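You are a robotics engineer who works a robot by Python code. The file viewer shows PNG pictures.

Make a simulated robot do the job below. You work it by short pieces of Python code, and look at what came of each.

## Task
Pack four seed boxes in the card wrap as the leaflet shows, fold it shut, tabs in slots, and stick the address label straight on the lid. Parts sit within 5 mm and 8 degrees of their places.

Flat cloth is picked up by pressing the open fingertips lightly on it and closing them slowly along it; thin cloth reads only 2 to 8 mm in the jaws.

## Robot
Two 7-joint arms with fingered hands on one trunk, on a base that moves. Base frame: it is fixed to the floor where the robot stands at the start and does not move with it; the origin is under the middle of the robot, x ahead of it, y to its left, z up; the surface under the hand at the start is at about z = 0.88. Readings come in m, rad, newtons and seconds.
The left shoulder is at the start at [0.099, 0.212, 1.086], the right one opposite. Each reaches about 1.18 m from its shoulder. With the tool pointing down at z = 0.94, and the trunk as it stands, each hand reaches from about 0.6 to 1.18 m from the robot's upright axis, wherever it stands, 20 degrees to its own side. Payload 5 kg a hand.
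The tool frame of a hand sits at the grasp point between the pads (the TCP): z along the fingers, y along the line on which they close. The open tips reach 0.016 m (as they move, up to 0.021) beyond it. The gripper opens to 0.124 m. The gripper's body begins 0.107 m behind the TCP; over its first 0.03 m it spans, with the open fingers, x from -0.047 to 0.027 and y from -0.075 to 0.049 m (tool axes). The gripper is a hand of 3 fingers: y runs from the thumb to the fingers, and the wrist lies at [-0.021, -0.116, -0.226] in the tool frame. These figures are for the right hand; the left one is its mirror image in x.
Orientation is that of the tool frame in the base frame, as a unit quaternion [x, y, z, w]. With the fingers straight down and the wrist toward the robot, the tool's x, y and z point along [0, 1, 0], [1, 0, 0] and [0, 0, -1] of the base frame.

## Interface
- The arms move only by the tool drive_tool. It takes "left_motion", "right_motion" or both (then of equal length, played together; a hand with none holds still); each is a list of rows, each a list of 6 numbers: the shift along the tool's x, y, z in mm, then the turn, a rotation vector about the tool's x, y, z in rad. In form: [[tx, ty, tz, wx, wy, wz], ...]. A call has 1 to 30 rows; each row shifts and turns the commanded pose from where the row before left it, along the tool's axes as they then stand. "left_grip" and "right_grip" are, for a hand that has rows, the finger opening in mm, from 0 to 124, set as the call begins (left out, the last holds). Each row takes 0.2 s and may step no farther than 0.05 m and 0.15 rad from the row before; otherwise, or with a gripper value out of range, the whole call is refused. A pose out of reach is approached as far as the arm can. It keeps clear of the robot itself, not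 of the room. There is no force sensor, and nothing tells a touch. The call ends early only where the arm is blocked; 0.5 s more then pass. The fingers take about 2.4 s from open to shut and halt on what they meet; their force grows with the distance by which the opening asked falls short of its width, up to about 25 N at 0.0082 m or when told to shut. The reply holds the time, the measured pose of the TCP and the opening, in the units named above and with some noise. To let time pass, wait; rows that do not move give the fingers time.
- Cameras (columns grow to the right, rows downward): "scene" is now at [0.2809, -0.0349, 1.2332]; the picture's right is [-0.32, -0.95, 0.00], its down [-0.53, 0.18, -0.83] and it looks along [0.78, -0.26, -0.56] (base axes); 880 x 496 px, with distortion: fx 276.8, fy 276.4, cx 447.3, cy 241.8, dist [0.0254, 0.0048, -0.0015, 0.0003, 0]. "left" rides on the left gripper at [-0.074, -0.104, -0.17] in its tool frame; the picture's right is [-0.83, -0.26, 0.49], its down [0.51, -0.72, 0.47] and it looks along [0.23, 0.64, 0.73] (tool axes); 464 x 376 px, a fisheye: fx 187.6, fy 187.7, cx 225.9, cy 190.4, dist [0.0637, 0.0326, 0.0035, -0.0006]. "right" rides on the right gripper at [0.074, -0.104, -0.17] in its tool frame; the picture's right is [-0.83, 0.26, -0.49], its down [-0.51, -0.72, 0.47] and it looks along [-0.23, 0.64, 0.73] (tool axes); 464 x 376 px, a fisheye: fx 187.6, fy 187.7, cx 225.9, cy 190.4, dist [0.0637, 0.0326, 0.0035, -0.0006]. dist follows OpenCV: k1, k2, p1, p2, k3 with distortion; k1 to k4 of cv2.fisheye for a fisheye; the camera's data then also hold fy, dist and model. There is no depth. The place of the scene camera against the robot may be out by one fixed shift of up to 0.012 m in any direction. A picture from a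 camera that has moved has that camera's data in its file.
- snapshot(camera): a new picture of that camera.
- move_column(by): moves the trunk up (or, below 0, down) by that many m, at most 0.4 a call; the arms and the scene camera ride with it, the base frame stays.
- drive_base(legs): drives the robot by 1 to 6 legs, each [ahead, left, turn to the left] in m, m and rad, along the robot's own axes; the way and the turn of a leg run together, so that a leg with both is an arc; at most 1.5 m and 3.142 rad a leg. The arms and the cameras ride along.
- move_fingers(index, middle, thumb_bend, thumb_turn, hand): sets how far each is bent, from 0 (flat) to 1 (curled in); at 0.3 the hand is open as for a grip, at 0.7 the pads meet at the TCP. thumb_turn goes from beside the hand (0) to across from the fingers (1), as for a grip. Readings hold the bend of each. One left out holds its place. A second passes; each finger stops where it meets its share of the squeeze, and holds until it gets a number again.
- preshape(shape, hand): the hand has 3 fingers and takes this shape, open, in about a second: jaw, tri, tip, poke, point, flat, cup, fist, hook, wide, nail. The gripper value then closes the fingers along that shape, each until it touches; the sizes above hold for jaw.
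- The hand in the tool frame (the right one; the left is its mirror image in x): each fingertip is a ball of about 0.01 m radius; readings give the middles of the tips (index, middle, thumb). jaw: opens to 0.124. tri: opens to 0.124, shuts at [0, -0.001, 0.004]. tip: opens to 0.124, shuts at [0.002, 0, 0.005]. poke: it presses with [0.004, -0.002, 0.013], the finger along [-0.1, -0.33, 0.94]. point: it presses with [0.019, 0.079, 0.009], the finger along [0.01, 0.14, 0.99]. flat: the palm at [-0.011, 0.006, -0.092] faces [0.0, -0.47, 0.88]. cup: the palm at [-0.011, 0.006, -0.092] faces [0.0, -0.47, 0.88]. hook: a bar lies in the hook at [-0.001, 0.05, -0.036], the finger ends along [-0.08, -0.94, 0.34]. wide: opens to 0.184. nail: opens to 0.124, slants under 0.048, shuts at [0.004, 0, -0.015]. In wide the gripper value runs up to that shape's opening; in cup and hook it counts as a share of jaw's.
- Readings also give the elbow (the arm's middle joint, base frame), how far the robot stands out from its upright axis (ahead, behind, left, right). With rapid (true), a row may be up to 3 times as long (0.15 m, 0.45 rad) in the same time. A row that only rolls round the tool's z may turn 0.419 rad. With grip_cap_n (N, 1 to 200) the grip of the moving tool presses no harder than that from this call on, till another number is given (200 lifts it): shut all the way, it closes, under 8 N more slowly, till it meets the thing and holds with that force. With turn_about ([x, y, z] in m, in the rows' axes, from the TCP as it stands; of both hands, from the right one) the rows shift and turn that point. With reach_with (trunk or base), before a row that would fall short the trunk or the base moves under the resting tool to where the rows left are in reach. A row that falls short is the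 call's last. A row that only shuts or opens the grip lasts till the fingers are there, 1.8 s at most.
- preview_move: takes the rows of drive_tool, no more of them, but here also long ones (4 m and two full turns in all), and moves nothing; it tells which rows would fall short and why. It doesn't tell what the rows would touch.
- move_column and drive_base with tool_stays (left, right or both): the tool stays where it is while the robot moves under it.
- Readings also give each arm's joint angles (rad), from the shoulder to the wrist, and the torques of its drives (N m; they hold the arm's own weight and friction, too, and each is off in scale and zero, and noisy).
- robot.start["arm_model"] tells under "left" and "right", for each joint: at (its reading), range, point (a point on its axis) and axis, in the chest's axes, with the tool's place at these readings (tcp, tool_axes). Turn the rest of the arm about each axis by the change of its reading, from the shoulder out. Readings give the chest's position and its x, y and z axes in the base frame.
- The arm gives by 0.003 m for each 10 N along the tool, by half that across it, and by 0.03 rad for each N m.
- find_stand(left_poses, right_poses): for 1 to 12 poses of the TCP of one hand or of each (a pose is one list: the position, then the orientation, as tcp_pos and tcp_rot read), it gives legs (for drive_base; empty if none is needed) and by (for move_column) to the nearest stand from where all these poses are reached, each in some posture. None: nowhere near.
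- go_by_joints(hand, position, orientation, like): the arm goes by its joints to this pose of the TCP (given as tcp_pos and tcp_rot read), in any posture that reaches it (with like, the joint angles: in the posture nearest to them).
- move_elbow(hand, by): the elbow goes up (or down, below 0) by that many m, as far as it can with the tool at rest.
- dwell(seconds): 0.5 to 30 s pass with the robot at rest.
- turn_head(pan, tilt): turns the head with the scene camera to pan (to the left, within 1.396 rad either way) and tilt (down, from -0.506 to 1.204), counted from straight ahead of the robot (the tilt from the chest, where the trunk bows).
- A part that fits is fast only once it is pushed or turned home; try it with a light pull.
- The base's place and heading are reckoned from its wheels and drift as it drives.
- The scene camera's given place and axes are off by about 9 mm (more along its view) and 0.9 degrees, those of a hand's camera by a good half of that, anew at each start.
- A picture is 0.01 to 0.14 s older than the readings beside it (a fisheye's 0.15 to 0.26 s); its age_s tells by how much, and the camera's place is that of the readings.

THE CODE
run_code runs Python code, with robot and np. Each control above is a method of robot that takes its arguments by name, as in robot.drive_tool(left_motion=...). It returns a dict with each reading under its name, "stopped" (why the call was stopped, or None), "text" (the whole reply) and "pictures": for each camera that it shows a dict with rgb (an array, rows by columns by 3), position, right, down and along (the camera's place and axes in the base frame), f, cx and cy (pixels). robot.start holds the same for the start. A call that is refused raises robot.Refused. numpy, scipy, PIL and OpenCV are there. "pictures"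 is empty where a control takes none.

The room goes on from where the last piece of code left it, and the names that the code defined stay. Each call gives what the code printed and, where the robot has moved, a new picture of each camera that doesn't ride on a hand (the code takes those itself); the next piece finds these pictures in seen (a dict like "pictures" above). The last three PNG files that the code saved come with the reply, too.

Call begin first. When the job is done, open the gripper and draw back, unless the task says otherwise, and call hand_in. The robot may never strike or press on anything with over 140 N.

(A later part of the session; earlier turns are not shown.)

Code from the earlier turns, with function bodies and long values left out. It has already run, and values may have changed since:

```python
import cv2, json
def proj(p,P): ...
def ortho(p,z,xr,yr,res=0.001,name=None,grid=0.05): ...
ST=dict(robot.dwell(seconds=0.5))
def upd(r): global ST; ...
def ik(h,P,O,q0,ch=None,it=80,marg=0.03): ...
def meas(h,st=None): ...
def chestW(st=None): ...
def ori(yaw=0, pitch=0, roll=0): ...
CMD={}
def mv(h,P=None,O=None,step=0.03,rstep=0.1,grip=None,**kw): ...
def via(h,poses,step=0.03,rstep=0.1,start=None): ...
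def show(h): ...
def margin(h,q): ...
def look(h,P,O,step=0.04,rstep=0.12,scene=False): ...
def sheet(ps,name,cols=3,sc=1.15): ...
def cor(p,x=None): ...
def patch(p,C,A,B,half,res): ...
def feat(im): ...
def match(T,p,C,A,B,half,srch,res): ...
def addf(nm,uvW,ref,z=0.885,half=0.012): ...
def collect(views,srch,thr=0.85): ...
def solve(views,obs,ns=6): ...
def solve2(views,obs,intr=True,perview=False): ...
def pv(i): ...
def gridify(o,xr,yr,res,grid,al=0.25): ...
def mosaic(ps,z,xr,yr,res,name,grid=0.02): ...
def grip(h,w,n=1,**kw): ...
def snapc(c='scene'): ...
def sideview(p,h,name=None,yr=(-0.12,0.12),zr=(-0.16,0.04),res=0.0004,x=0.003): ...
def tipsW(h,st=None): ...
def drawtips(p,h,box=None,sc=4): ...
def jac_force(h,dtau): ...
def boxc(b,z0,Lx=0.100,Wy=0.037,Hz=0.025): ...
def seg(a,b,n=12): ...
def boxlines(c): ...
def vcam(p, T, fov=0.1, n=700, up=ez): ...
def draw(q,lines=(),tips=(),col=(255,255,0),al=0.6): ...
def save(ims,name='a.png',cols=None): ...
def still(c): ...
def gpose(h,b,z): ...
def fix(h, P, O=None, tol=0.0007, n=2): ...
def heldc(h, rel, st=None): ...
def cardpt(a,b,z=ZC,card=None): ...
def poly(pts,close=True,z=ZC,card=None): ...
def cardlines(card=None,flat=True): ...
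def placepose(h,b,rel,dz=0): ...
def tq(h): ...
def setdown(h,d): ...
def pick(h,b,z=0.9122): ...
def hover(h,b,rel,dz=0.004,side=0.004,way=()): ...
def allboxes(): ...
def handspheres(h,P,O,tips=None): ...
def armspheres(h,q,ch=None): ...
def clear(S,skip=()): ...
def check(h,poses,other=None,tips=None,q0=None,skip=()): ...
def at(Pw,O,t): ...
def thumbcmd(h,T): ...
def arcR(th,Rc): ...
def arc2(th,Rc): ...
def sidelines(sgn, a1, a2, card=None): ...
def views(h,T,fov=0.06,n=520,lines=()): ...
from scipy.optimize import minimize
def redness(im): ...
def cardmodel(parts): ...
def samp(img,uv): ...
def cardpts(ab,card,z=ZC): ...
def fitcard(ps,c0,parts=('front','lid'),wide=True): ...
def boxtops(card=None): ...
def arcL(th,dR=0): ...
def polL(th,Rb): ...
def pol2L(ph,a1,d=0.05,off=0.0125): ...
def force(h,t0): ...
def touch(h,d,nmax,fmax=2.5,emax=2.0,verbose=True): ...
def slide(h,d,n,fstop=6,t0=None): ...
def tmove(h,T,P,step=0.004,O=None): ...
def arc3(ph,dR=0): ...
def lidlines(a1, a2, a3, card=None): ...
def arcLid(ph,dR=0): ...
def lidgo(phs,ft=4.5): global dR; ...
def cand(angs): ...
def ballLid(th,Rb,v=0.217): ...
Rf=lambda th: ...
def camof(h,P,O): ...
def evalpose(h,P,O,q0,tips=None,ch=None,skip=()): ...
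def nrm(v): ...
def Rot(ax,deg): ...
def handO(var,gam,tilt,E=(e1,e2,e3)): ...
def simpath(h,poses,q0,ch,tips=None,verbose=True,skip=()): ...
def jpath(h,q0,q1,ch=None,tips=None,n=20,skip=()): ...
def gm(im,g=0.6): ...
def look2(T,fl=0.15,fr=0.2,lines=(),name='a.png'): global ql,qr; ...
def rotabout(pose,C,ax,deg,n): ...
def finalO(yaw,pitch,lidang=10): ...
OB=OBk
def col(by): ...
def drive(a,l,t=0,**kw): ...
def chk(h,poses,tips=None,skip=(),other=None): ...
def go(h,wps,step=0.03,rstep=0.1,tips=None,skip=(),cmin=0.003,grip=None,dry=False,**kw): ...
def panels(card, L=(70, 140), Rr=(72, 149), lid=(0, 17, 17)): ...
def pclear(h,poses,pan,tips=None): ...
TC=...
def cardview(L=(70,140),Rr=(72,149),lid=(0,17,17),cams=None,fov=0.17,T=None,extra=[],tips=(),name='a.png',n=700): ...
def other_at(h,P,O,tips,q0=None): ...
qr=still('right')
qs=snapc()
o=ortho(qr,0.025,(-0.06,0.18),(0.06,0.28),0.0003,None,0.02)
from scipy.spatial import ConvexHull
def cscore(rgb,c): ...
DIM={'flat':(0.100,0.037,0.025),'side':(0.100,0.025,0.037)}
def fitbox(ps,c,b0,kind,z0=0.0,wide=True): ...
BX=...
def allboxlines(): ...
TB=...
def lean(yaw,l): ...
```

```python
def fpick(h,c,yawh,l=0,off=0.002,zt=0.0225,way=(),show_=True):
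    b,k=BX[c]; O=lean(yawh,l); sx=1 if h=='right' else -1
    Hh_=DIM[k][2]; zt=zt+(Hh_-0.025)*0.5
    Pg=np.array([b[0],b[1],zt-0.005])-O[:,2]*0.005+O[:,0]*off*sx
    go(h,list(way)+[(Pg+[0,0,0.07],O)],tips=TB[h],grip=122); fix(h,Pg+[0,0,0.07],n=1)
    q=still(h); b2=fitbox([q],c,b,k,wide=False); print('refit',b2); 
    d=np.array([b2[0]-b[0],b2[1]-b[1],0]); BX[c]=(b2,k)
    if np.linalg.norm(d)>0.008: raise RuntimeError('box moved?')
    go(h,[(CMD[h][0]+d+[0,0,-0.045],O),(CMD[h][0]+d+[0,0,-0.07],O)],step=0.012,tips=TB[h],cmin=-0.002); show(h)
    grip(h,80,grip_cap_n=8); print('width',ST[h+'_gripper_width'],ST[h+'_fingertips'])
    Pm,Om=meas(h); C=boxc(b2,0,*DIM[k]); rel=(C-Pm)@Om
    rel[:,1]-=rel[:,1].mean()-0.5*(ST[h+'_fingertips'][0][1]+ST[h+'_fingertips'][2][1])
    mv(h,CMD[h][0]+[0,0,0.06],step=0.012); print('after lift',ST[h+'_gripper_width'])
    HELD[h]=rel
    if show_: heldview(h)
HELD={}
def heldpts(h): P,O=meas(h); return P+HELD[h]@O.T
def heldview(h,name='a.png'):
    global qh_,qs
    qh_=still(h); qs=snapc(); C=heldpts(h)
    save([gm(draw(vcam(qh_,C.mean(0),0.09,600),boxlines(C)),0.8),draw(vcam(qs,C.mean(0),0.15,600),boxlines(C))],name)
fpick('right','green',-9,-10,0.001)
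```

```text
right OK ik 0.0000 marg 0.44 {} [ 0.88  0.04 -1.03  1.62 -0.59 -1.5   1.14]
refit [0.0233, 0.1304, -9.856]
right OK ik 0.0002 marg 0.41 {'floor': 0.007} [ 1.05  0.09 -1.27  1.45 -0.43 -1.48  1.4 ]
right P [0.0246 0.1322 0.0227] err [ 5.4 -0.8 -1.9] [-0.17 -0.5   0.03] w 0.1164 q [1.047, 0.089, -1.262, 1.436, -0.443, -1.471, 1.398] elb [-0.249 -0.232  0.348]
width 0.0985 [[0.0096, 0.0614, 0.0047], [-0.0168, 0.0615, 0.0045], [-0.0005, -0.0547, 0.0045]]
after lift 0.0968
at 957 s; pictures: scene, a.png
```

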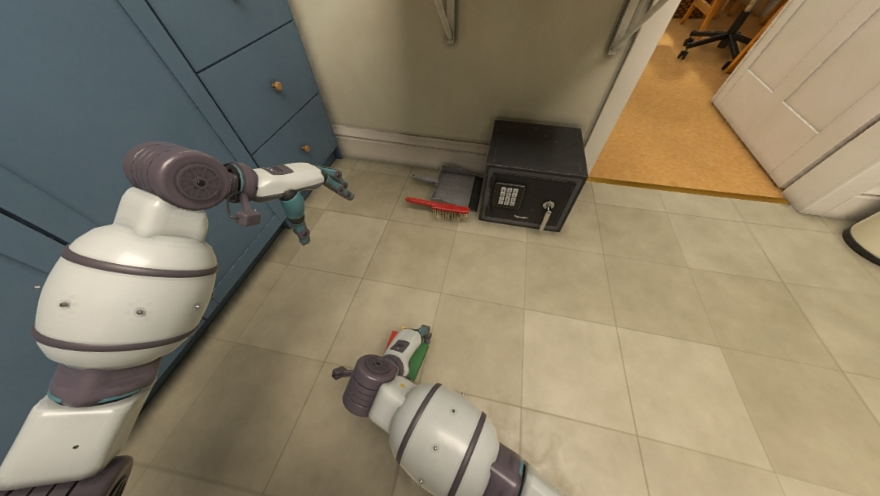

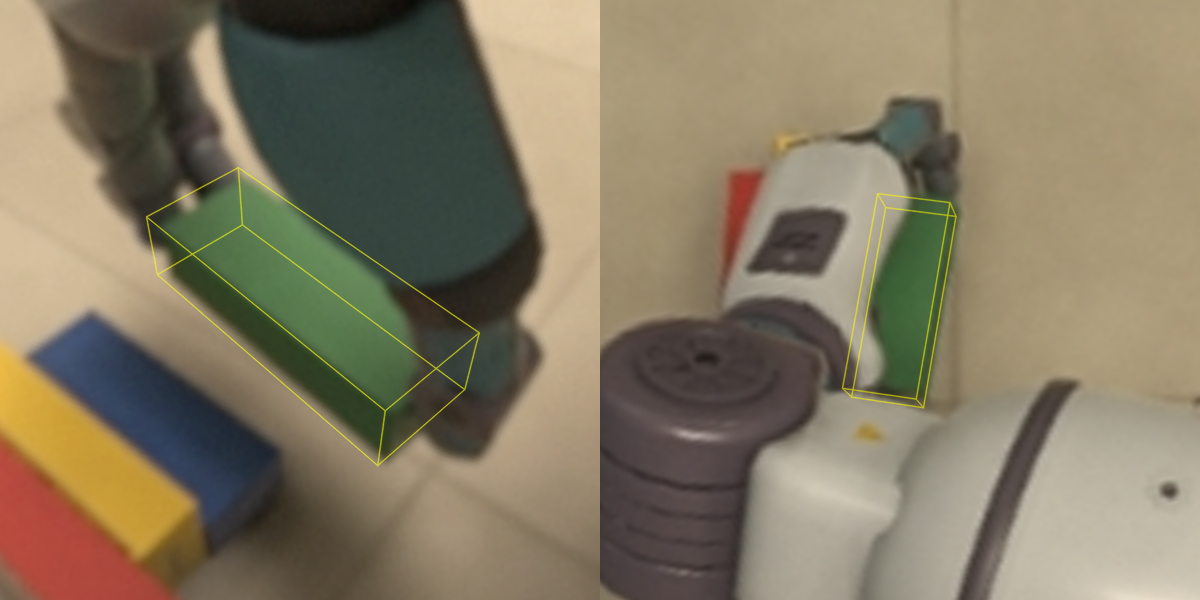

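```python
def lowest(h,O):
    S=handspheres(h,np.zeros(3),O); return min((HELD[h]@O.T)[:,2].min(),(S[:,2]-S[:,3]).min())
def froll(h,c,uv,yawh,l,kind,gap=0.003):
    O1=lean(yawh,0); O2=lean(yawh,l); P=np.array([*uv,0.09])
    go(h,[(P,O1),(P,O2)],rstep=0.09); 
    z=gap-lowest(h,O2); fix(h,P,n=1)
    go(h,[(CMD[h][0]+[0,0,z+0.012-0.09],O2)],step=0.012); 
    e=meas(h)[0][2]-(z+0.012); mv(h,CMD[h][0]+[0,0,-0.012-e],step=0.004); show(h)
    C=heldpts(h).mean(0); print('box centre',C.round(3),'lowest',heldpts(h)[:,2].min().round(4))
    grip(h,122); grip(h,None,2)
    P=CMD[h][0]; go(h,[(P-O2[:,2]*0.03+[0,0,0.04],O2),(np.array([C[0],C[1],0.10]),O1)],step=0.02,cmin=-0.005)
    q=still(h); side=O1[:,0]*(-0.006*np.sign(l))
    b=fitbox([q],c,[C[0]+side[0],C[1]+side[1],yawh],kind); BX[c]=(b,kind); print(c,b)
    save([gm(draw(vcam(q,[b[0],b[1],0.02],0.09,600),boxlines(boxc(b,0,*DIM[kind]))),0.8),gm(vcam(q,[b[0],b[1],0.02],0.09,600)['rgb'],0.7)],'a.png')
froll('right','green',(0.07,-0.02),45,63,'side')
```

```text
right OK ik 0.0002 marg 0.42 {} [ 1.35  0.56 -1.3   1.14  2.44 -0.87 -0.82]
right OK ik 0.0000 marg 0.43 {'floor': 0.017} [ 1.31  0.48 -1.25  0.97  2.43 -0.94 -0.9 ]
right P [ 0.0714 -0.0208  0.0291] err [ 5.7 -0.3 -0.3] [-0.16 -0.49  0.04] w 0.0948 q [1.312, 0.438, -1.234, 0.895, 2.424, -0.974, -0.937] elb [-0.147 -0.397  0.424]
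box centre [ 0.067 -0.012  0.025] lowest 0.0026
right OK ik 0.0001 marg 0.44 {'floor': 0.02} [ 1.37  0.67 -1.44  1.83  0.24 -0.73  0.67]
green [0.0683, -0.0183, 44.1104]
at 977 s; pictures: scene, a.png
```

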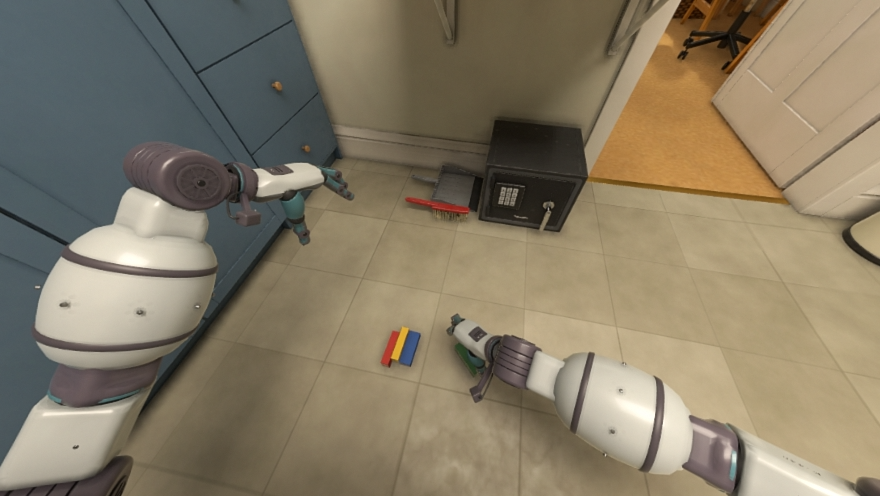

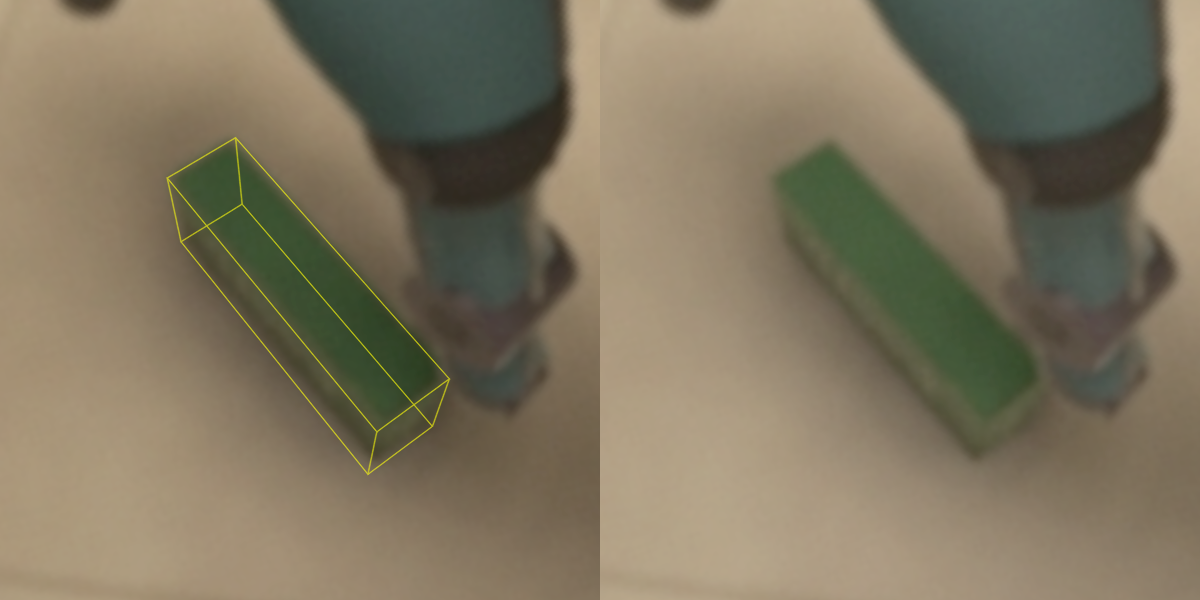

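```python
fpick('right','green',44,-8,0.003,show_=True); import shutil; shutil.copy('a.png','b.png')
```

```text
right OK ik 0.0000 marg 0.66 {} [ 1.32  0.65 -1.43  1.85  0.06 -0.86  0.72]
refit [0.0686, -0.0176, 44.9462]
right OK ik 0.0002 marg 0.68 {'floor': 0.012} [ 1.26  0.59 -1.43  1.69 -0.02 -0.75  0.74]
right P [ 0.0671 -0.0146  0.0273] err [ 5.7 -1.  -2.1] [ 0.18 -0.25  0.09] w 0.1147 q [1.262, 0.583, -1.421, 1.679, -0.024, -0.735, 0.735] elb [-0.182 -0.46   0.436]
width 0.0954 [[0.0092, 0.0579, 0.0049], [-0.0161, 0.0584, 0.0046], [0.0002, -0.0576, 0.0043]]
after lift 0.0936
at 987 s; pictures: scene, a.png, b.png
```

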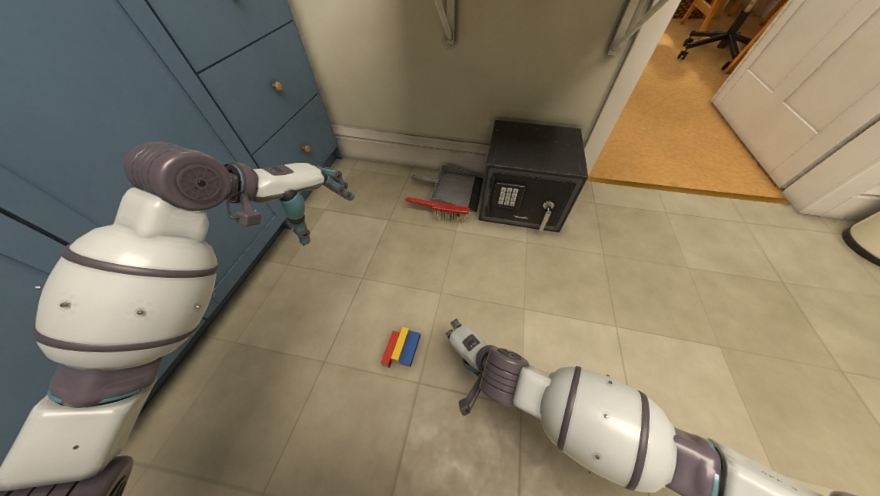

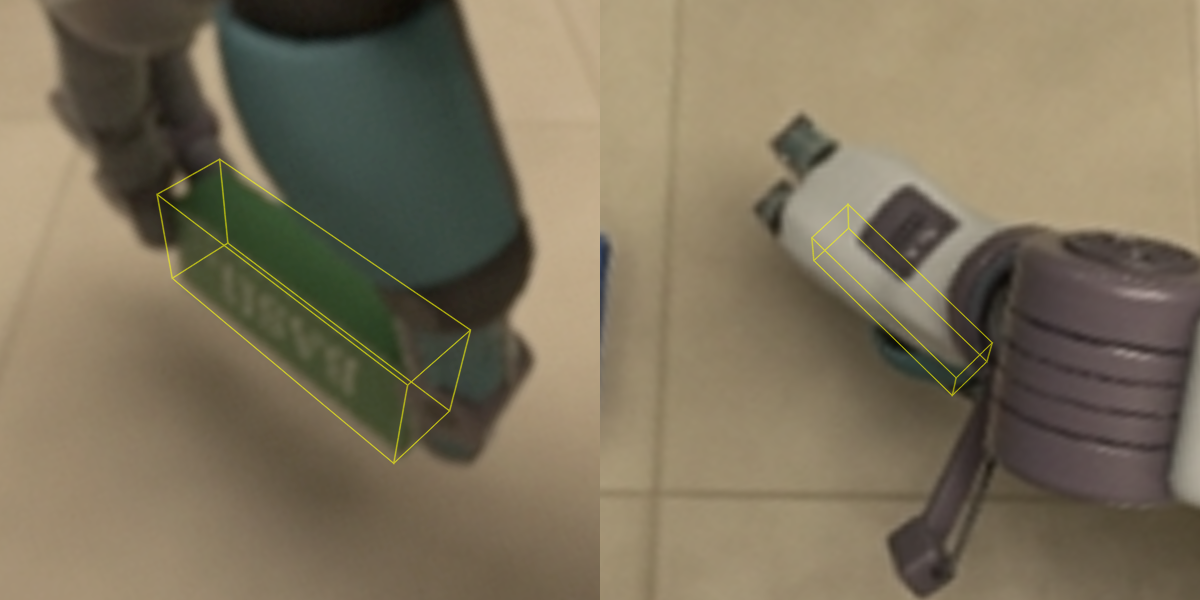

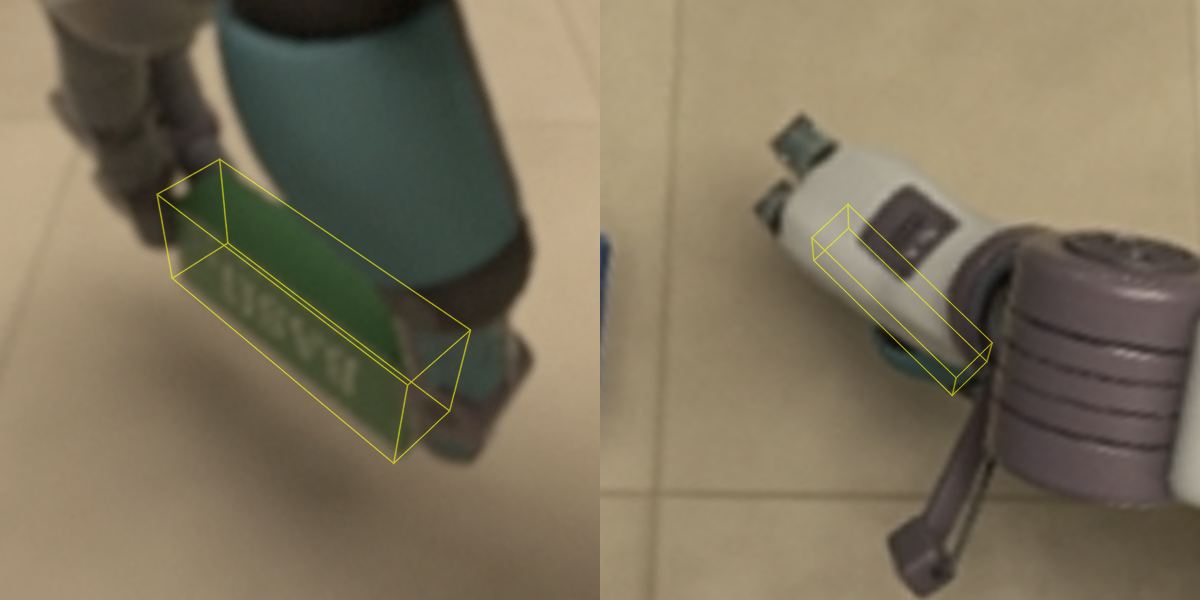

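```python
froll('right','green',(0.07,-0.02),45,62,'flat')
```

```text
right OK ik 0.0001 marg 0.44 {} [ 1.35  0.57 -1.3   1.16  2.43 -0.85 -0.81]
right OK ik 0.0001 marg 0.45 {'floor': 0.016} [ 1.31  0.48 -1.25  1.    2.41 -0.91 -0.89]
right P [ 0.0704 -0.0196  0.0289] err [ 5.8 -1.  -1.3] [-0.23 -0.47 -0.06] w 0.0922 q [1.314, 0.449, -1.243, 0.923, 2.414, -0.944, -0.927] elb [-0.144 -0.4    0.425]
box centre [ 0.065 -0.014  0.023] lowest 0.0039
right OK ik 0.0001 marg 0.45 {'floor': 0.016} [ 1.37  0.68 -1.45  1.83  0.24 -0.73  0.68]
green [0.0713, -0.0202, 44.8411]
at 1004 s; pictures: scene, a.png
```

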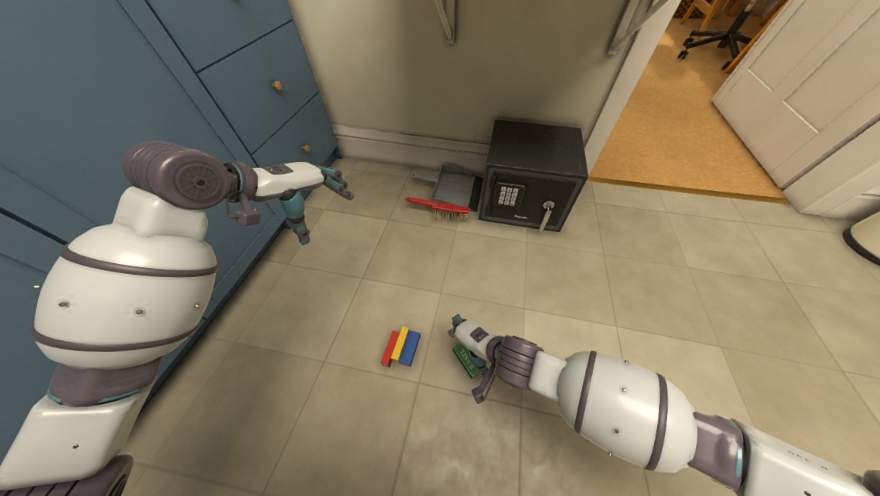

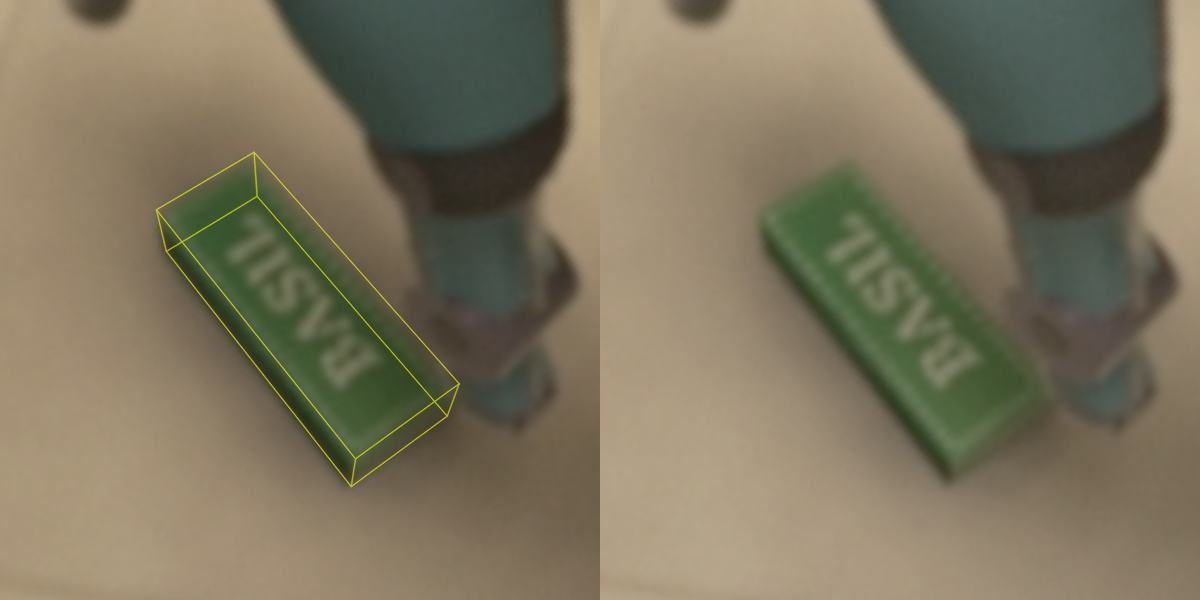

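```python
def fturn(h,c,uv,yaws,kind='flat',back=()):
    P=np.array([*uv,0.09])
    go(h,[(P,ori(y)) for y in yaws],rstep=0.12); O=CMD[h][1]
    z=0.001-lowest(h,O); fix(h,P,n=1)
    go(h,[(CMD[h][0]+[0,0,z+0.010-0.09],O)],step=0.012)
    e=meas(h)[0][2]-(z+0.010); mv(h,CMD[h][0]+[0,0,-0.010-e],step=0.004); show(h)
    C=heldpts(h).mean(0); grip(h,122); grip(h,None,1)
    go(h,[(CMD[h][0]+[0,0,0.075],O)],step=0.02,cmin=-0.005)
    q=still(h); b=fitbox([q],c,[C[0],C[1],yaws[-1]],kind); BX[c]=(b,kind); print(c,b)
    save([gm(draw(vcam(q,[b[0],b[1],0.02],0.09,600),boxlines(boxc(b,0,*DIM[kind]))),0.8)],'b.png')
fpick('right','green',45,0,0.003,show_=False)
fturn('right','green',(0.10,-0.20),(60,115,168))
go('right',[([0.1,-0.1,0.13],ori(100)),([0.1,0.0,0.13],ori(40)),([0.08,0.1,0.12],ori(0))],tips=TB['right'],rstep=0.13)
qr=still('right')
for c in ('blue','yellow','red'): BX[c]=(fitbox([qr],c,*BX[c],wide=False),BX[c][1])
print(BX)
save([gm(draw(vcam(qr,[0.06,0.19,0.02],0.1,700),allboxlines()),0.8)],'a.png')
```

```text
right OK ik 0.0001 marg 0.70 {} [ 1.4   0.68 -1.49  1.82  0.23 -0.71  0.72]
refit [0.0706, -0.0199, 44.6537]
right OK ik 0.0002 marg 0.71 {'floor': 0.007} [ 1.33  0.62 -1.49  1.65  0.16 -0.6   0.73]
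right P [ 0.0676 -0.0186  0.0213] err [ 4.8 -1.1 -2.1] [ 0.16 -0.28  0.32] w 0.1172 q [1.326, 0.616, -1.47, 1.642, 0.171, -0.588, 0.7] elb [-0.162 -0.472  0.452]
width 0.0971 [[0.0085, 0.0584, 0.0051], [-0.0158, 0.0589, 0.005], [0.0003, -0.057, 0.0033]]
after lift 0.0972
right REFUSED ik 0.0001 marg 0.00 {} [ 2.22  0.35 -2.57  1.35 -0.71  0.91  0.62]
Traceback (most recent call last):
  File "code147", line 13, in <module>
    fturn('right','green',(0.10,-0.20),(60,115,168))
    ~~~~~^^^^^^^^^^^^^^^^^^^^^^^^^^^^^^^^^^^^^^^^^^^
  File "code147", line 4, in fturn
    go(h,[(P,ori(y)) for y in yaws],rstep=0.12); O=CMD[h][1]
    ~~^^^^^^^^^^^^^^^^^^^^^^^^^^^^^^^^^^^^^^^^^
  File "code127", line 18, in go
    if not ok: raise RuntimeError('gate')
               ^^^^^^^^^^^^^^^^^^^^^^^^^^
RuntimeError: gate
at 1010 s; pictures: scene
```

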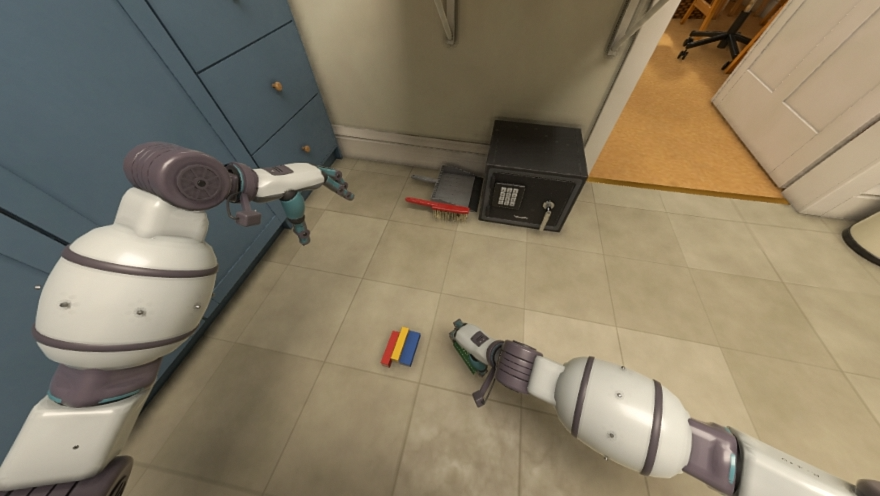

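```python
def qtrace(h,wps,rstep=0.12):
    q=np.array(ST[h+'_joint angles']); ch=chestW(); out=[]
    for P,O in via(h,wps,0.03,rstep):
        q,e=ik(h,P,O,q,ch,marg=0.0); out.append(np.r_[q,e])
    out=np.array(out); print('min|q6| %.2f'%np.abs(out[:,5]).min(),'err %.4f'%out[:,7].max(),'marg %.2f'%min(margin(h,q[:7]) for q in out),out[-1,:7].round(2))
for nm,wps in {'a':[([0.2,-0.1,0.15],ori(45)),([0.2,-0.1,0.15],ori(110)),([0.15,-0.15,0.12],ori(168)),([0.12,-0.2,0.03],ori(168))],
 'b':[([0.15,-0.1,0.15],ori(45,-15)),([0.15,-0.1,0.15],ori(110,15,0)),([0.15,-0.15,0.12],ori(168)),([0.12,-0.2,0.03],ori(168))],
 'c':[([0.15,-0.1,0.15],lean(45,20)),([0.15,-0.1,0.15],lean(110,20)),([0.15,-0.15,0.12],ori(168)),([0.12,-0.2,0.03],ori(168))],
 'd':[([0.2,-0.05,0.2],ori(45)),([0.2,-0.05,0.2],ori(110)),([0.2,-0.1,0.12],ori(168)),([0.2,-0.12,0.03],ori(168))]}.items():
    print(nm,end=' '); qtrace('right',wps)
```

```text
a min|q6| 0.31 err 0.0001 marg 0.58 [ 1.82  0.48 -1.91  1.11  1.87 -1.25 -2.41]
b min|q6| 0.53 err 0.0001 marg 0.60 [ 1.73  0.5  -1.73  1.11  1.73 -1.33 -2.39]
c min|q6| 0.25 err 0.0001 marg 0.61 [ 1.78  0.49 -1.82  1.11  1.79 -1.29 -2.39]
d min|q6| 0.49 err 0.0000 marg 0.50 [ 1.79  0.22 -1.81  0.73  1.87 -1.38 -2.5 ]
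at 1010 s; pictures: none, as the robot has not moved
```

```python
def fturn(h,c,uv,yaw,way,kind='flat'):
    P=np.array([*uv,0.09]); O=ori(yaw)
    go(h,list(way)+[(P,O)],rstep=0.1)
    z=0.001-lowest(h,O); fix(h,P,n=1)
    go(h,[(CMD[h][0]+[0,0,z+0.010-0.09],O)],step=0.012)
    e=meas(h)[0][2]-(z+0.010); mv(h,CMD[h][0]+[0,0,-0.010-e],step=0.004); show(h)
    C=heldpts(h).mean(0); grip(h,122); grip(h,None,1)
    go(h,[(CMD[h][0]+[0,0,0.075],O)],step=0.02,cmin=-0.005)
    q=still(h); b=fitbox([q],c,[C[0],C[1],yaw],kind); BX[c]=(b,kind); print(c,b)
    save([gm(draw(vcam(q,[b[0],b[1],0.02],0.09,600),boxlines(boxc(b,0,*DIM[kind]))),0.8)],'b.png')
WTURN=[([0.15,-0.1,0.16],ori(45,-12)),([0.17,-0.1,0.17],ori(110,15,0))]
fturn('right','green',(0.14,-0.20),168,WTURN)
go('right',WTURN[::-1]+[([0.08,0.1,0.12],ori(0))],tips=TB['right'],rstep=0.12)
qr=still('right')
for c in ('blue','yellow','red'): BX[c]=(fitbox([qr],c,*BX[c],wide=False),BX[c][1])
print(BX)
save([gm(draw(vcam(qr,[0.06,0.19,0.02],0.1,700),allboxlines()),0.8)],'a.png')
```

```text
right OK ik 0.0000 marg 0.62 {} [ 1.81  0.55 -1.72  1.22  1.75 -1.39 -2.33]
right OK ik 0.0002 marg 0.59 {'floor': 0.016} [ 1.73  0.48 -1.71  1.07  1.72 -1.36 -2.41]
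right P [ 0.1396 -0.2003  0.0223] err [ 4.2  0.3 -1. ] [-0.15 -0.65  0.09] w 0.0968 q [1.724, 0.463, -1.702, 1.033, 1.714, -1.351, -2.428] elb [-0.021 -0.404  0.528]
right OK ik 0.0000 marg 0.60 {'floor': 0.026} [ 1.8   0.57 -1.69  1.26  1.73 -1.4  -2.3 ]
green [0.1438, -0.2018, 168.2053]
right OK ik 0.0001 marg 0.61 {} [ 1.35  0.34 -1.47  1.75 -0.09 -1.4   1.48]
{'green': ([0.1438, -0.2018, 168.2053], 'flat'), 'blue': ([0.0719, 0.162, -3.7234], 'flat'), 'yellow': ([0.0745, 0.1942, -4.271], 'side'), 'red': ([0.057, 0.2191, -1.6353], 'side')}
at 1030 s; pictures: scene, b.png, a.png
```

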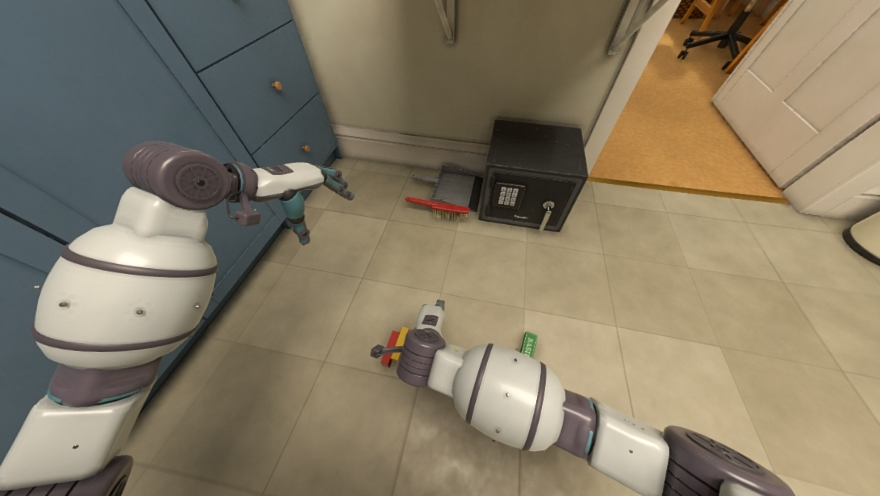

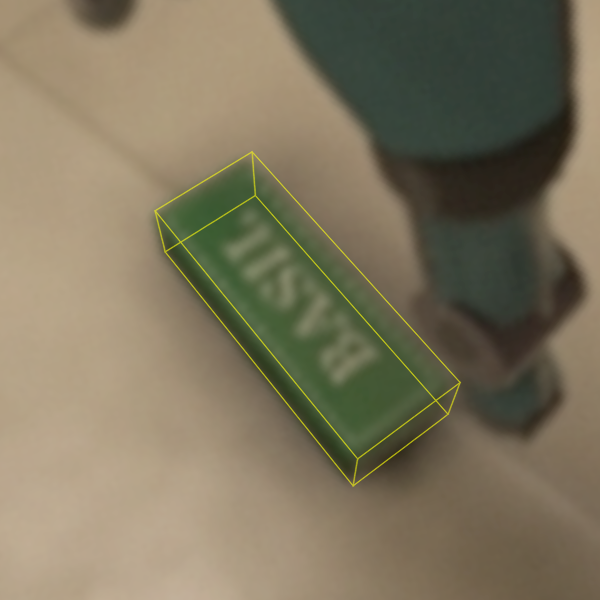

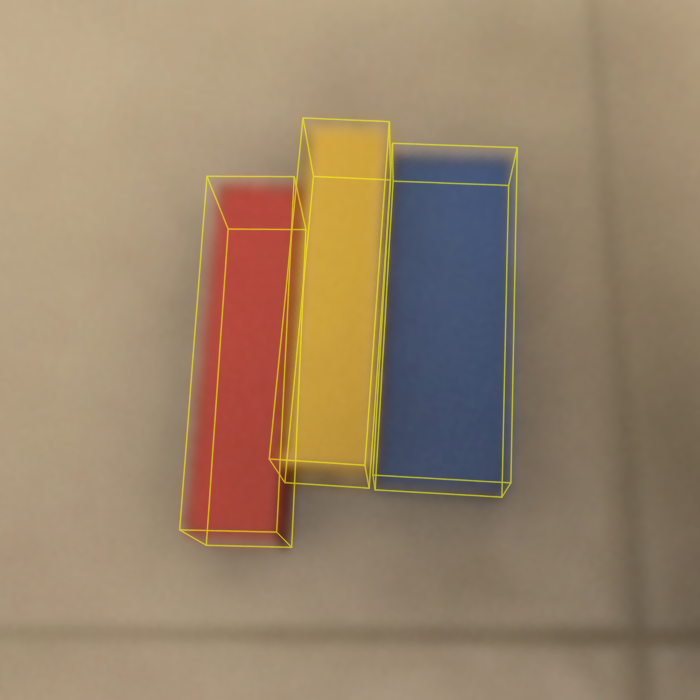

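```python
DIM={'flat':(0.0985,0.0365,0.0245),'side':(0.0985,0.0245,0.0365)}
BX['blue']=([0.0702,0.1622,-3.5],'flat')
fpick('right','blue',-3.5,0,-0.001)
```

```text
right OK ik 0.0000 marg 0.58 {} [ 1.3   0.19 -1.45  1.6  -0.16 -1.42  1.53]
refit [0.0736, 0.1591, -2.3193]
right OK ik 0.0002 marg 0.55 {'floor': 0.008} [ 1.27  0.15 -1.48  1.42 -0.2  -1.29  1.58]
right P [0.0742 0.158  0.0233] err [ 5.7 -2.2 -0.5] [-0.06 -0.25 -0.14] w 0.1185 q [1.274, 0.152, -1.475, 1.415, -0.202, -1.285, 1.587] elb [-0.156 -0.262  0.383]
width 0.0987 [[0.0085, 0.0607, 0.0062], [-0.0162, 0.0615, 0.0051], [0.0, -0.0564, 0.0038]]
after lift 0.0951
at 1037 s; pictures: scene, a.png
```

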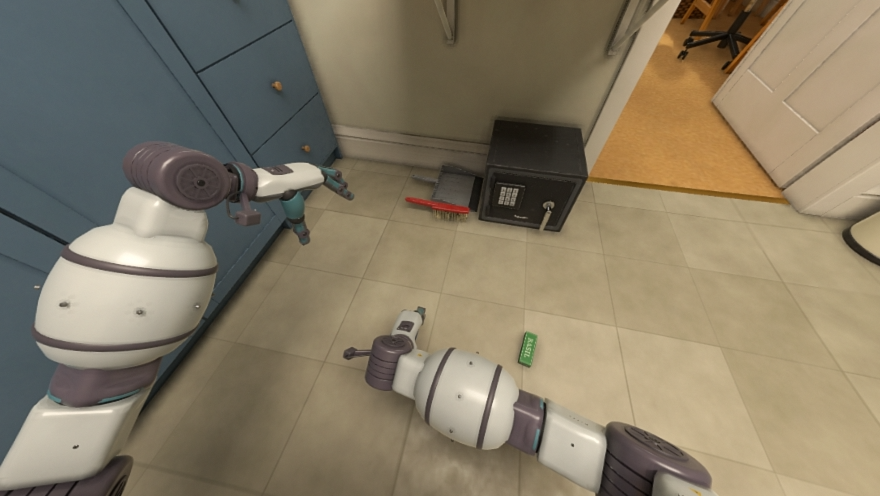

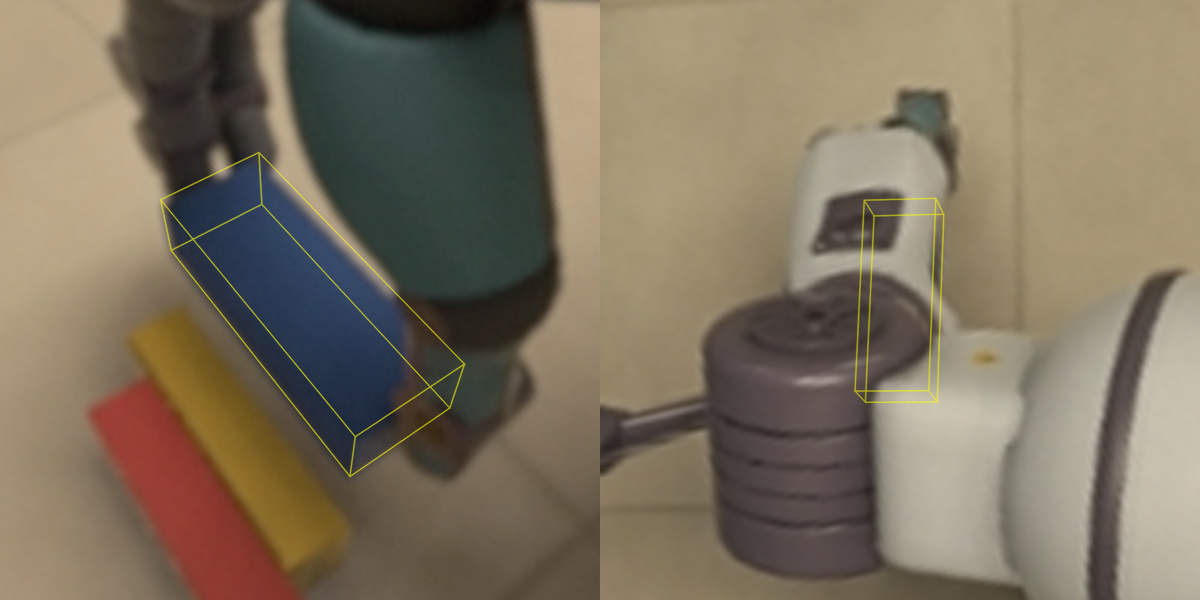

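```python
def setboxOB(*cs):
    for k in [k for k in OB if k.startswith('bx_')]: OB.pop(k)
    for c in cs:
        b,k=BX[c]; C=boxc(b,0,*DIM[k]); OB['bx_'+c]=(tuple(C.min(0)),tuple(C.max(0)))
setboxOB('green','yellow','red')
for uv,y in (((0.0,0.04),45),((0.02,0.04),48),((-0.02,0.03),48)):
    P=np.array([*uv,0.09]); wps=[(P,lean(y,0)),(P,lean(y,68)),(P-[0,0,0.062],lean(y,68))]
    go('right',wps,dry=True,cmin=-0.003); qtrace('right',wps)
```

```text
right OK ik 0.0001 marg 0.12 {'floor': 0.0, 'bx_green': 0.02, 'bx_yellow': 0.036, 'arm_floor': 0.038, 'arm_bx_green': 0.016} [ 1.73  0.29 -2.44  1.    0.73  0.91  1.54]
min|q6| 0.08 err 0.0002 marg 0.11 [ 1.74  0.28 -2.45  1.    0.74  0.91  1.54]
right REFUSED ik 0.0002 marg 0.00 {'floor': 0.0, 'bx_green': 0.016, 'bx_yellow': 0.036, 'arm_floor': 0.038, 'arm_bx_green': 0.013} [ 1.77  0.2  -2.57  0.91  0.79  1.01  1.58]
min|q6| 0.02 err 0.0002 marg 0.00 [ 1.77  0.2  -2.57  0.91  0.79  1.01  1.58]
right OK ik 0.0001 marg 0.09 {'floor': 0.0, 'bx_green': 0.022, 'bx_yellow': 0.036, 'arm_floor': 0.038, 'arm_bx_green': 0.019} [ 1.74  0.29 -2.48  1.03  0.71  0.93  1.53]
min|q6| 0.05 err 0.0002 marg 0.08 [ 1.75  0.28 -2.49  1.03  0.72  0.93  1.53]
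at 1037 s; pictures: none, as the robot has not moved
```

```python
P=np.array([0.0,0.05,0.09])
for nm,way in {'a':[([0.06,0.05,0.12],lean(45,0)@Rot([1,0,0],15)),([0.06,0.05,0.12],lean(45,35)@Rot([1,0,0],20))],
 'b':[([0.1,0.05,0.15],lean(60,0)),([0.1,0.05,0.15],lean(60,60))],
 'c':[([0.15,0.05,0.2],lean(50,0)),([0.15,0.05,0.15],lean(50,60))]}.items():
    wps=way+[(P,lean(48,68)),(P-[0,0,0.062],lean(48,68))]
    print(nm,end=' '); qtrace('right',wps); go('right',wps,dry=True,cmin=-0.003)
```

```text
a min|q6| 0.74 err 0.0000 marg 0.59 [ 1.19  0.37 -1.13  0.97  2.28 -0.98 -0.85]
right OK ik 0.0000 marg 0.59 {'floor': 0.0, 'bx_green': 0.017, 'bx_yellow': 0.037, 'arm_floor': 0.038, 'arm_bx_green': 0.014} [ 1.19  0.37 -1.12  0.97  2.27 -0.99 -0.85]
b min|q6| 0.15 err 0.0002 marg 0.29 [ 1.31  0.4  -1.41  0.97  2.57 -0.9  -0.97]
right OK ik 0.0001 marg 0.27 {'floor': 0.0, 'bx_green': 0.017, 'bx_yellow': 0.039, 'arm_floor': 0.038, 'arm_bx_green': 0.014} [ 1.32  0.41 -1.42  0.97  2.59 -0.9  -0.97]
c min|q6| 0.34 err 0.0001 marg 0.39 [ 1.27  0.4  -1.32  0.97  2.48 -0.93 -0.93]
right OK ik 0.0002 marg 0.39 {'floor': 0.0, 'bx_green': 0.017, 'arm_floor': 0.038, 'arm_bx_green': 0.014} [ 1.27  0.4  -1.32  0.97  2.48 -0.93 -0.93]
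at 1037 s; pictures: none, as the robot has not moved
```

```python
def froll(h,c,uv,yawh,l,kind,gap=0.003):
    O1=lean(yawh,0); O2=lean(yawh,l); P=np.array([*uv,0.09]); Pw=P+[0.05,0,0.03]
    way=[(Pw,O1@Rot([1,0,0],15)),(Pw,lean(yawh,35)@Rot([1,0,0],20))]
    go(h,way+[(P,O2)],rstep=0.09)
    z=gap-lowest(h,O2); fix(h,P,n=1)
    go(h,[(CMD[h][0]+[0,0,z+0.012-0.09],O2)],step=0.012); 
    e=meas(h)[0][2]-(z+0.012); mv(h,CMD[h][0]+[0,0,-0.012-e],step=0.004); show(h)
    C=heldpts(h).mean(0); print('box centre',C.round(3),'lowest',heldpts(h)[:,2].min().round(4))
    grip(h,122); grip(h,None,2)
    P=CMD[h][0]; go(h,[(P-O2[:,2]*0.02+[0,0,0.06],O2)]+way[::-1]+[(np.array([C[0],C[1],0.10]),O1)],step=0.02,cmin=-0.005)
    q=still(h); side=O1[:,0]*(-0.006*np.sign(l))
    b=fitbox([q],c,[C[0]+side[0],C[1]+side[1],yawh],kind); BX[c]=(b,kind); print(c,b)
    save([gm(draw(vcam(q,[b[0],b[1],0.02],0.09,600),boxlines(boxc(b,0,*DIM[kind]))),0.8),gm(vcam(q,[b[0],b[1],0.02],0.09,600)['rgb'],0.7)],'a.png')
froll('right','blue',(-0.005,0.06),44,68,'side')
```

```text
right OK ik 0.0000 marg 0.63 {'bx_yellow': 0.036} [ 1.15  0.49 -1.12  1.27  2.23 -0.82 -0.68]
right OK ik 0.0000 marg 0.62 {'floor': 0.015, 'bx_green': 0.038, 'arm_bx_green': 0.035} [ 1.13  0.41 -1.08  1.1   2.24 -0.89 -0.79]
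right P [-0.004   0.0603  0.0304] err [ 6.3 -1.5 -0.3] [ 0.19 -0.41 -0.27] w 0.095 q [1.134, 0.38, -1.073, 1.033, 2.251, -0.909, -0.831] elb [-0.212 -0.374  0.384]
box centre [-0.01   0.07   0.027] lowest 0.0045
right OK ik 0.0000 marg 0.62 {'floor': 0.02, 'arm_bx_green': 0.038} [ 1.46  0.55 -1.7   1.89  0.02 -0.9   1.02]
blue [-0.0162, 0.072, 54.0305]
at 1052 s; pictures: scene, a.png
```

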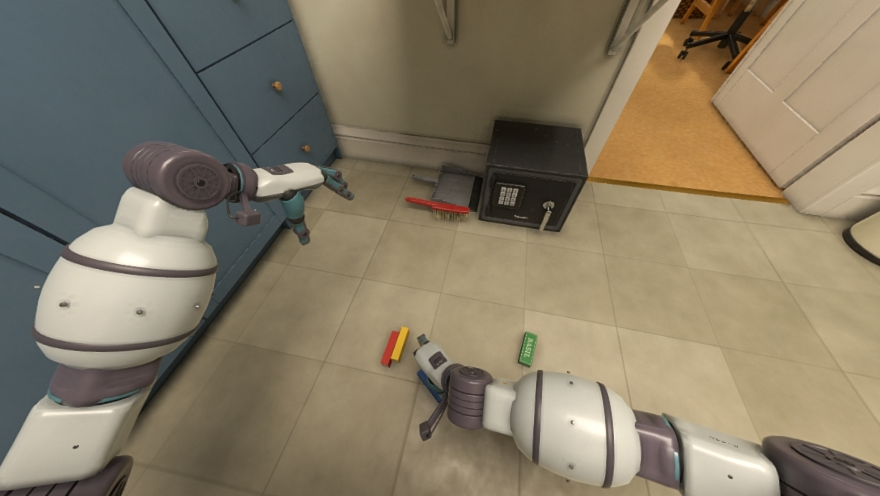

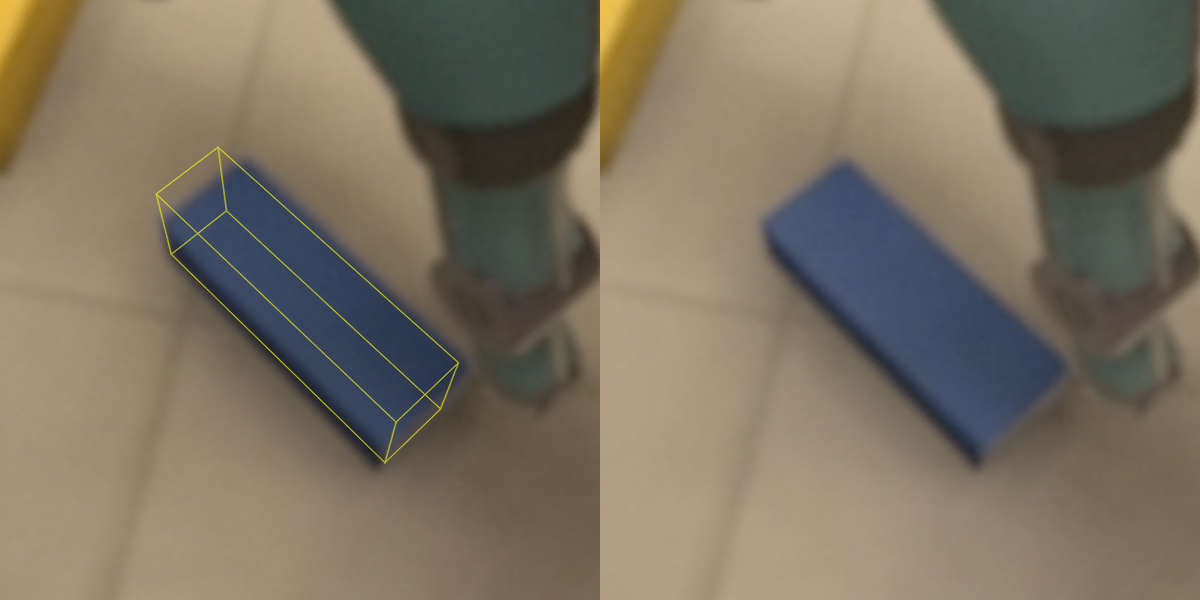

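```python
qr=snapc('right'); BX['blue']=(fitbox([qr],'blue',BX['blue'][0],'flat'),'flat'); print(BX['blue'])
yb=BX['blue'][0][2]
fpick('right','blue',yb,-18,0.002,zt=0.022)
```

```text
([-0.0134, 0.0702, 52.5279], 'flat')
right OK ik 0.0000 marg 0.62 {} [ 1.42  0.47 -1.76  1.88 -0.19 -1.09  0.86]
refit [-0.012, 0.0713, 52.3162]
right OK ik 0.0002 marg 0.66 {'floor': 0.004, 'bx_yellow': 0.033} [ 1.36  0.42 -1.77  1.7  -0.28 -0.98  0.92]
right P [-0.0165  0.0742  0.0213] err [ 4.8 -1.1 -0.6] [-0.23 -0.49 -0.31] w 0.1201 q [1.367, 0.424, -1.765, 1.698, -0.281, -0.986, 0.925] elb [-0.136 -0.389  0.422]
width 0.1072 [[0.0082, 0.0566, 0.0058], [-0.0163, 0.0577, 0.0054], [0.0002, -0.0618, 0.0057]]
after lift 0.1039
at 1059 s; pictures: scene, a.png
```

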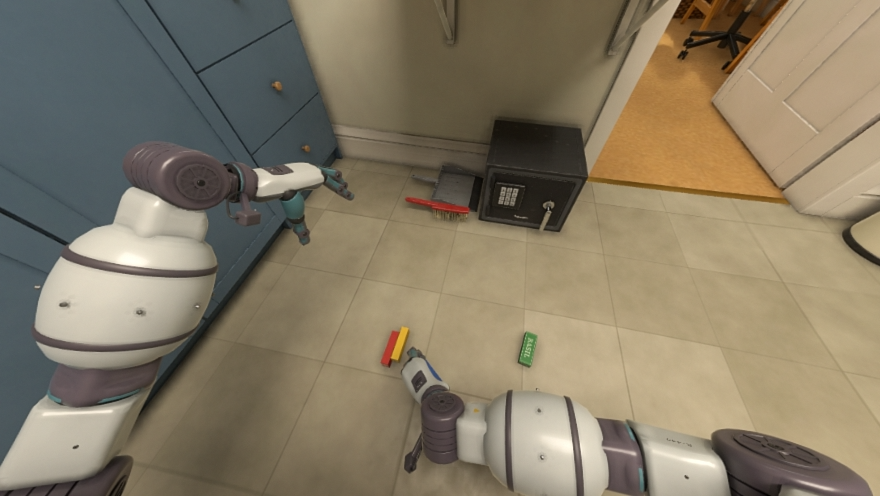

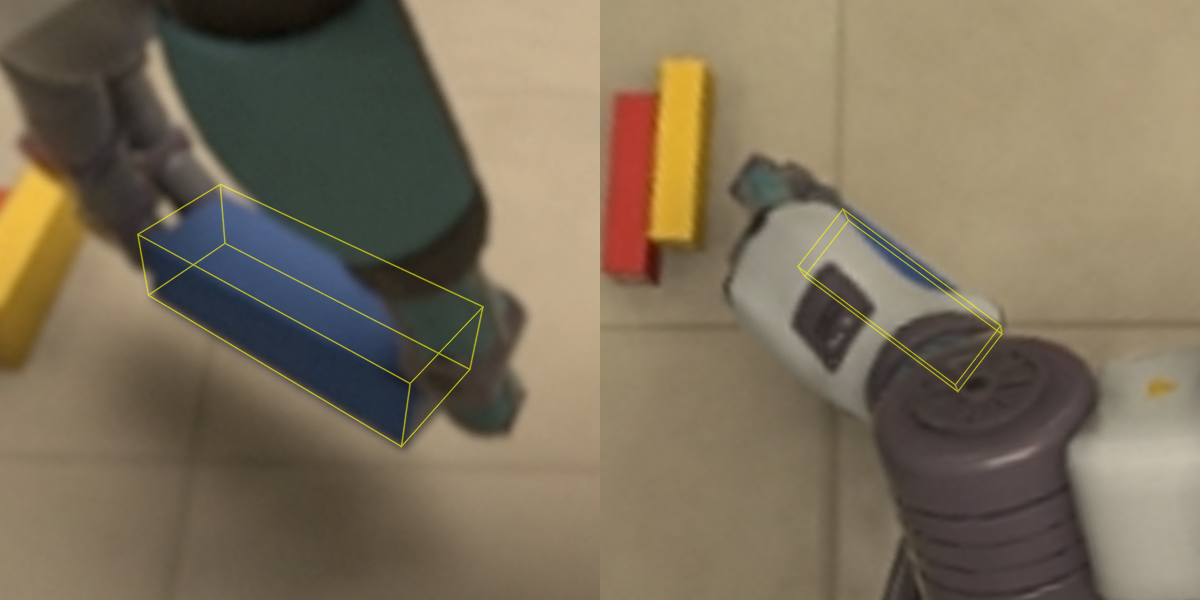

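```python
froll('right','blue',(-0.005,0.06),44,66,'side',gap=0.002)
```

```text
right OK ik 0.0000 marg 0.65 {} [ 1.16  0.51 -1.14  1.3   2.21 -0.78 -0.67]
right OK ik 0.0000 marg 0.64 {'floor': 0.013} [ 1.13  0.42 -1.1   1.12  2.22 -0.85 -0.78]
right P [-0.0048  0.0613  0.0316] err [5.1 0.2 0.9] [-0.01 -0.71 -0.1 ] w 0.1049 q [1.134, 0.4, -1.087, 1.073, 2.227, -0.866, -0.82] elb [-0.207 -0.383  0.387]
box centre [-0.013  0.066  0.025] lowest 0.0054
right OK ik 0.0000 marg 0.62 {'floor': 0.02} [ 1.46  0.56 -1.7   1.9   0.02 -0.9   1.03]
blue [-0.0052, 0.0596, 42.9159]
at 1074 s; pictures: scene, a.png
```

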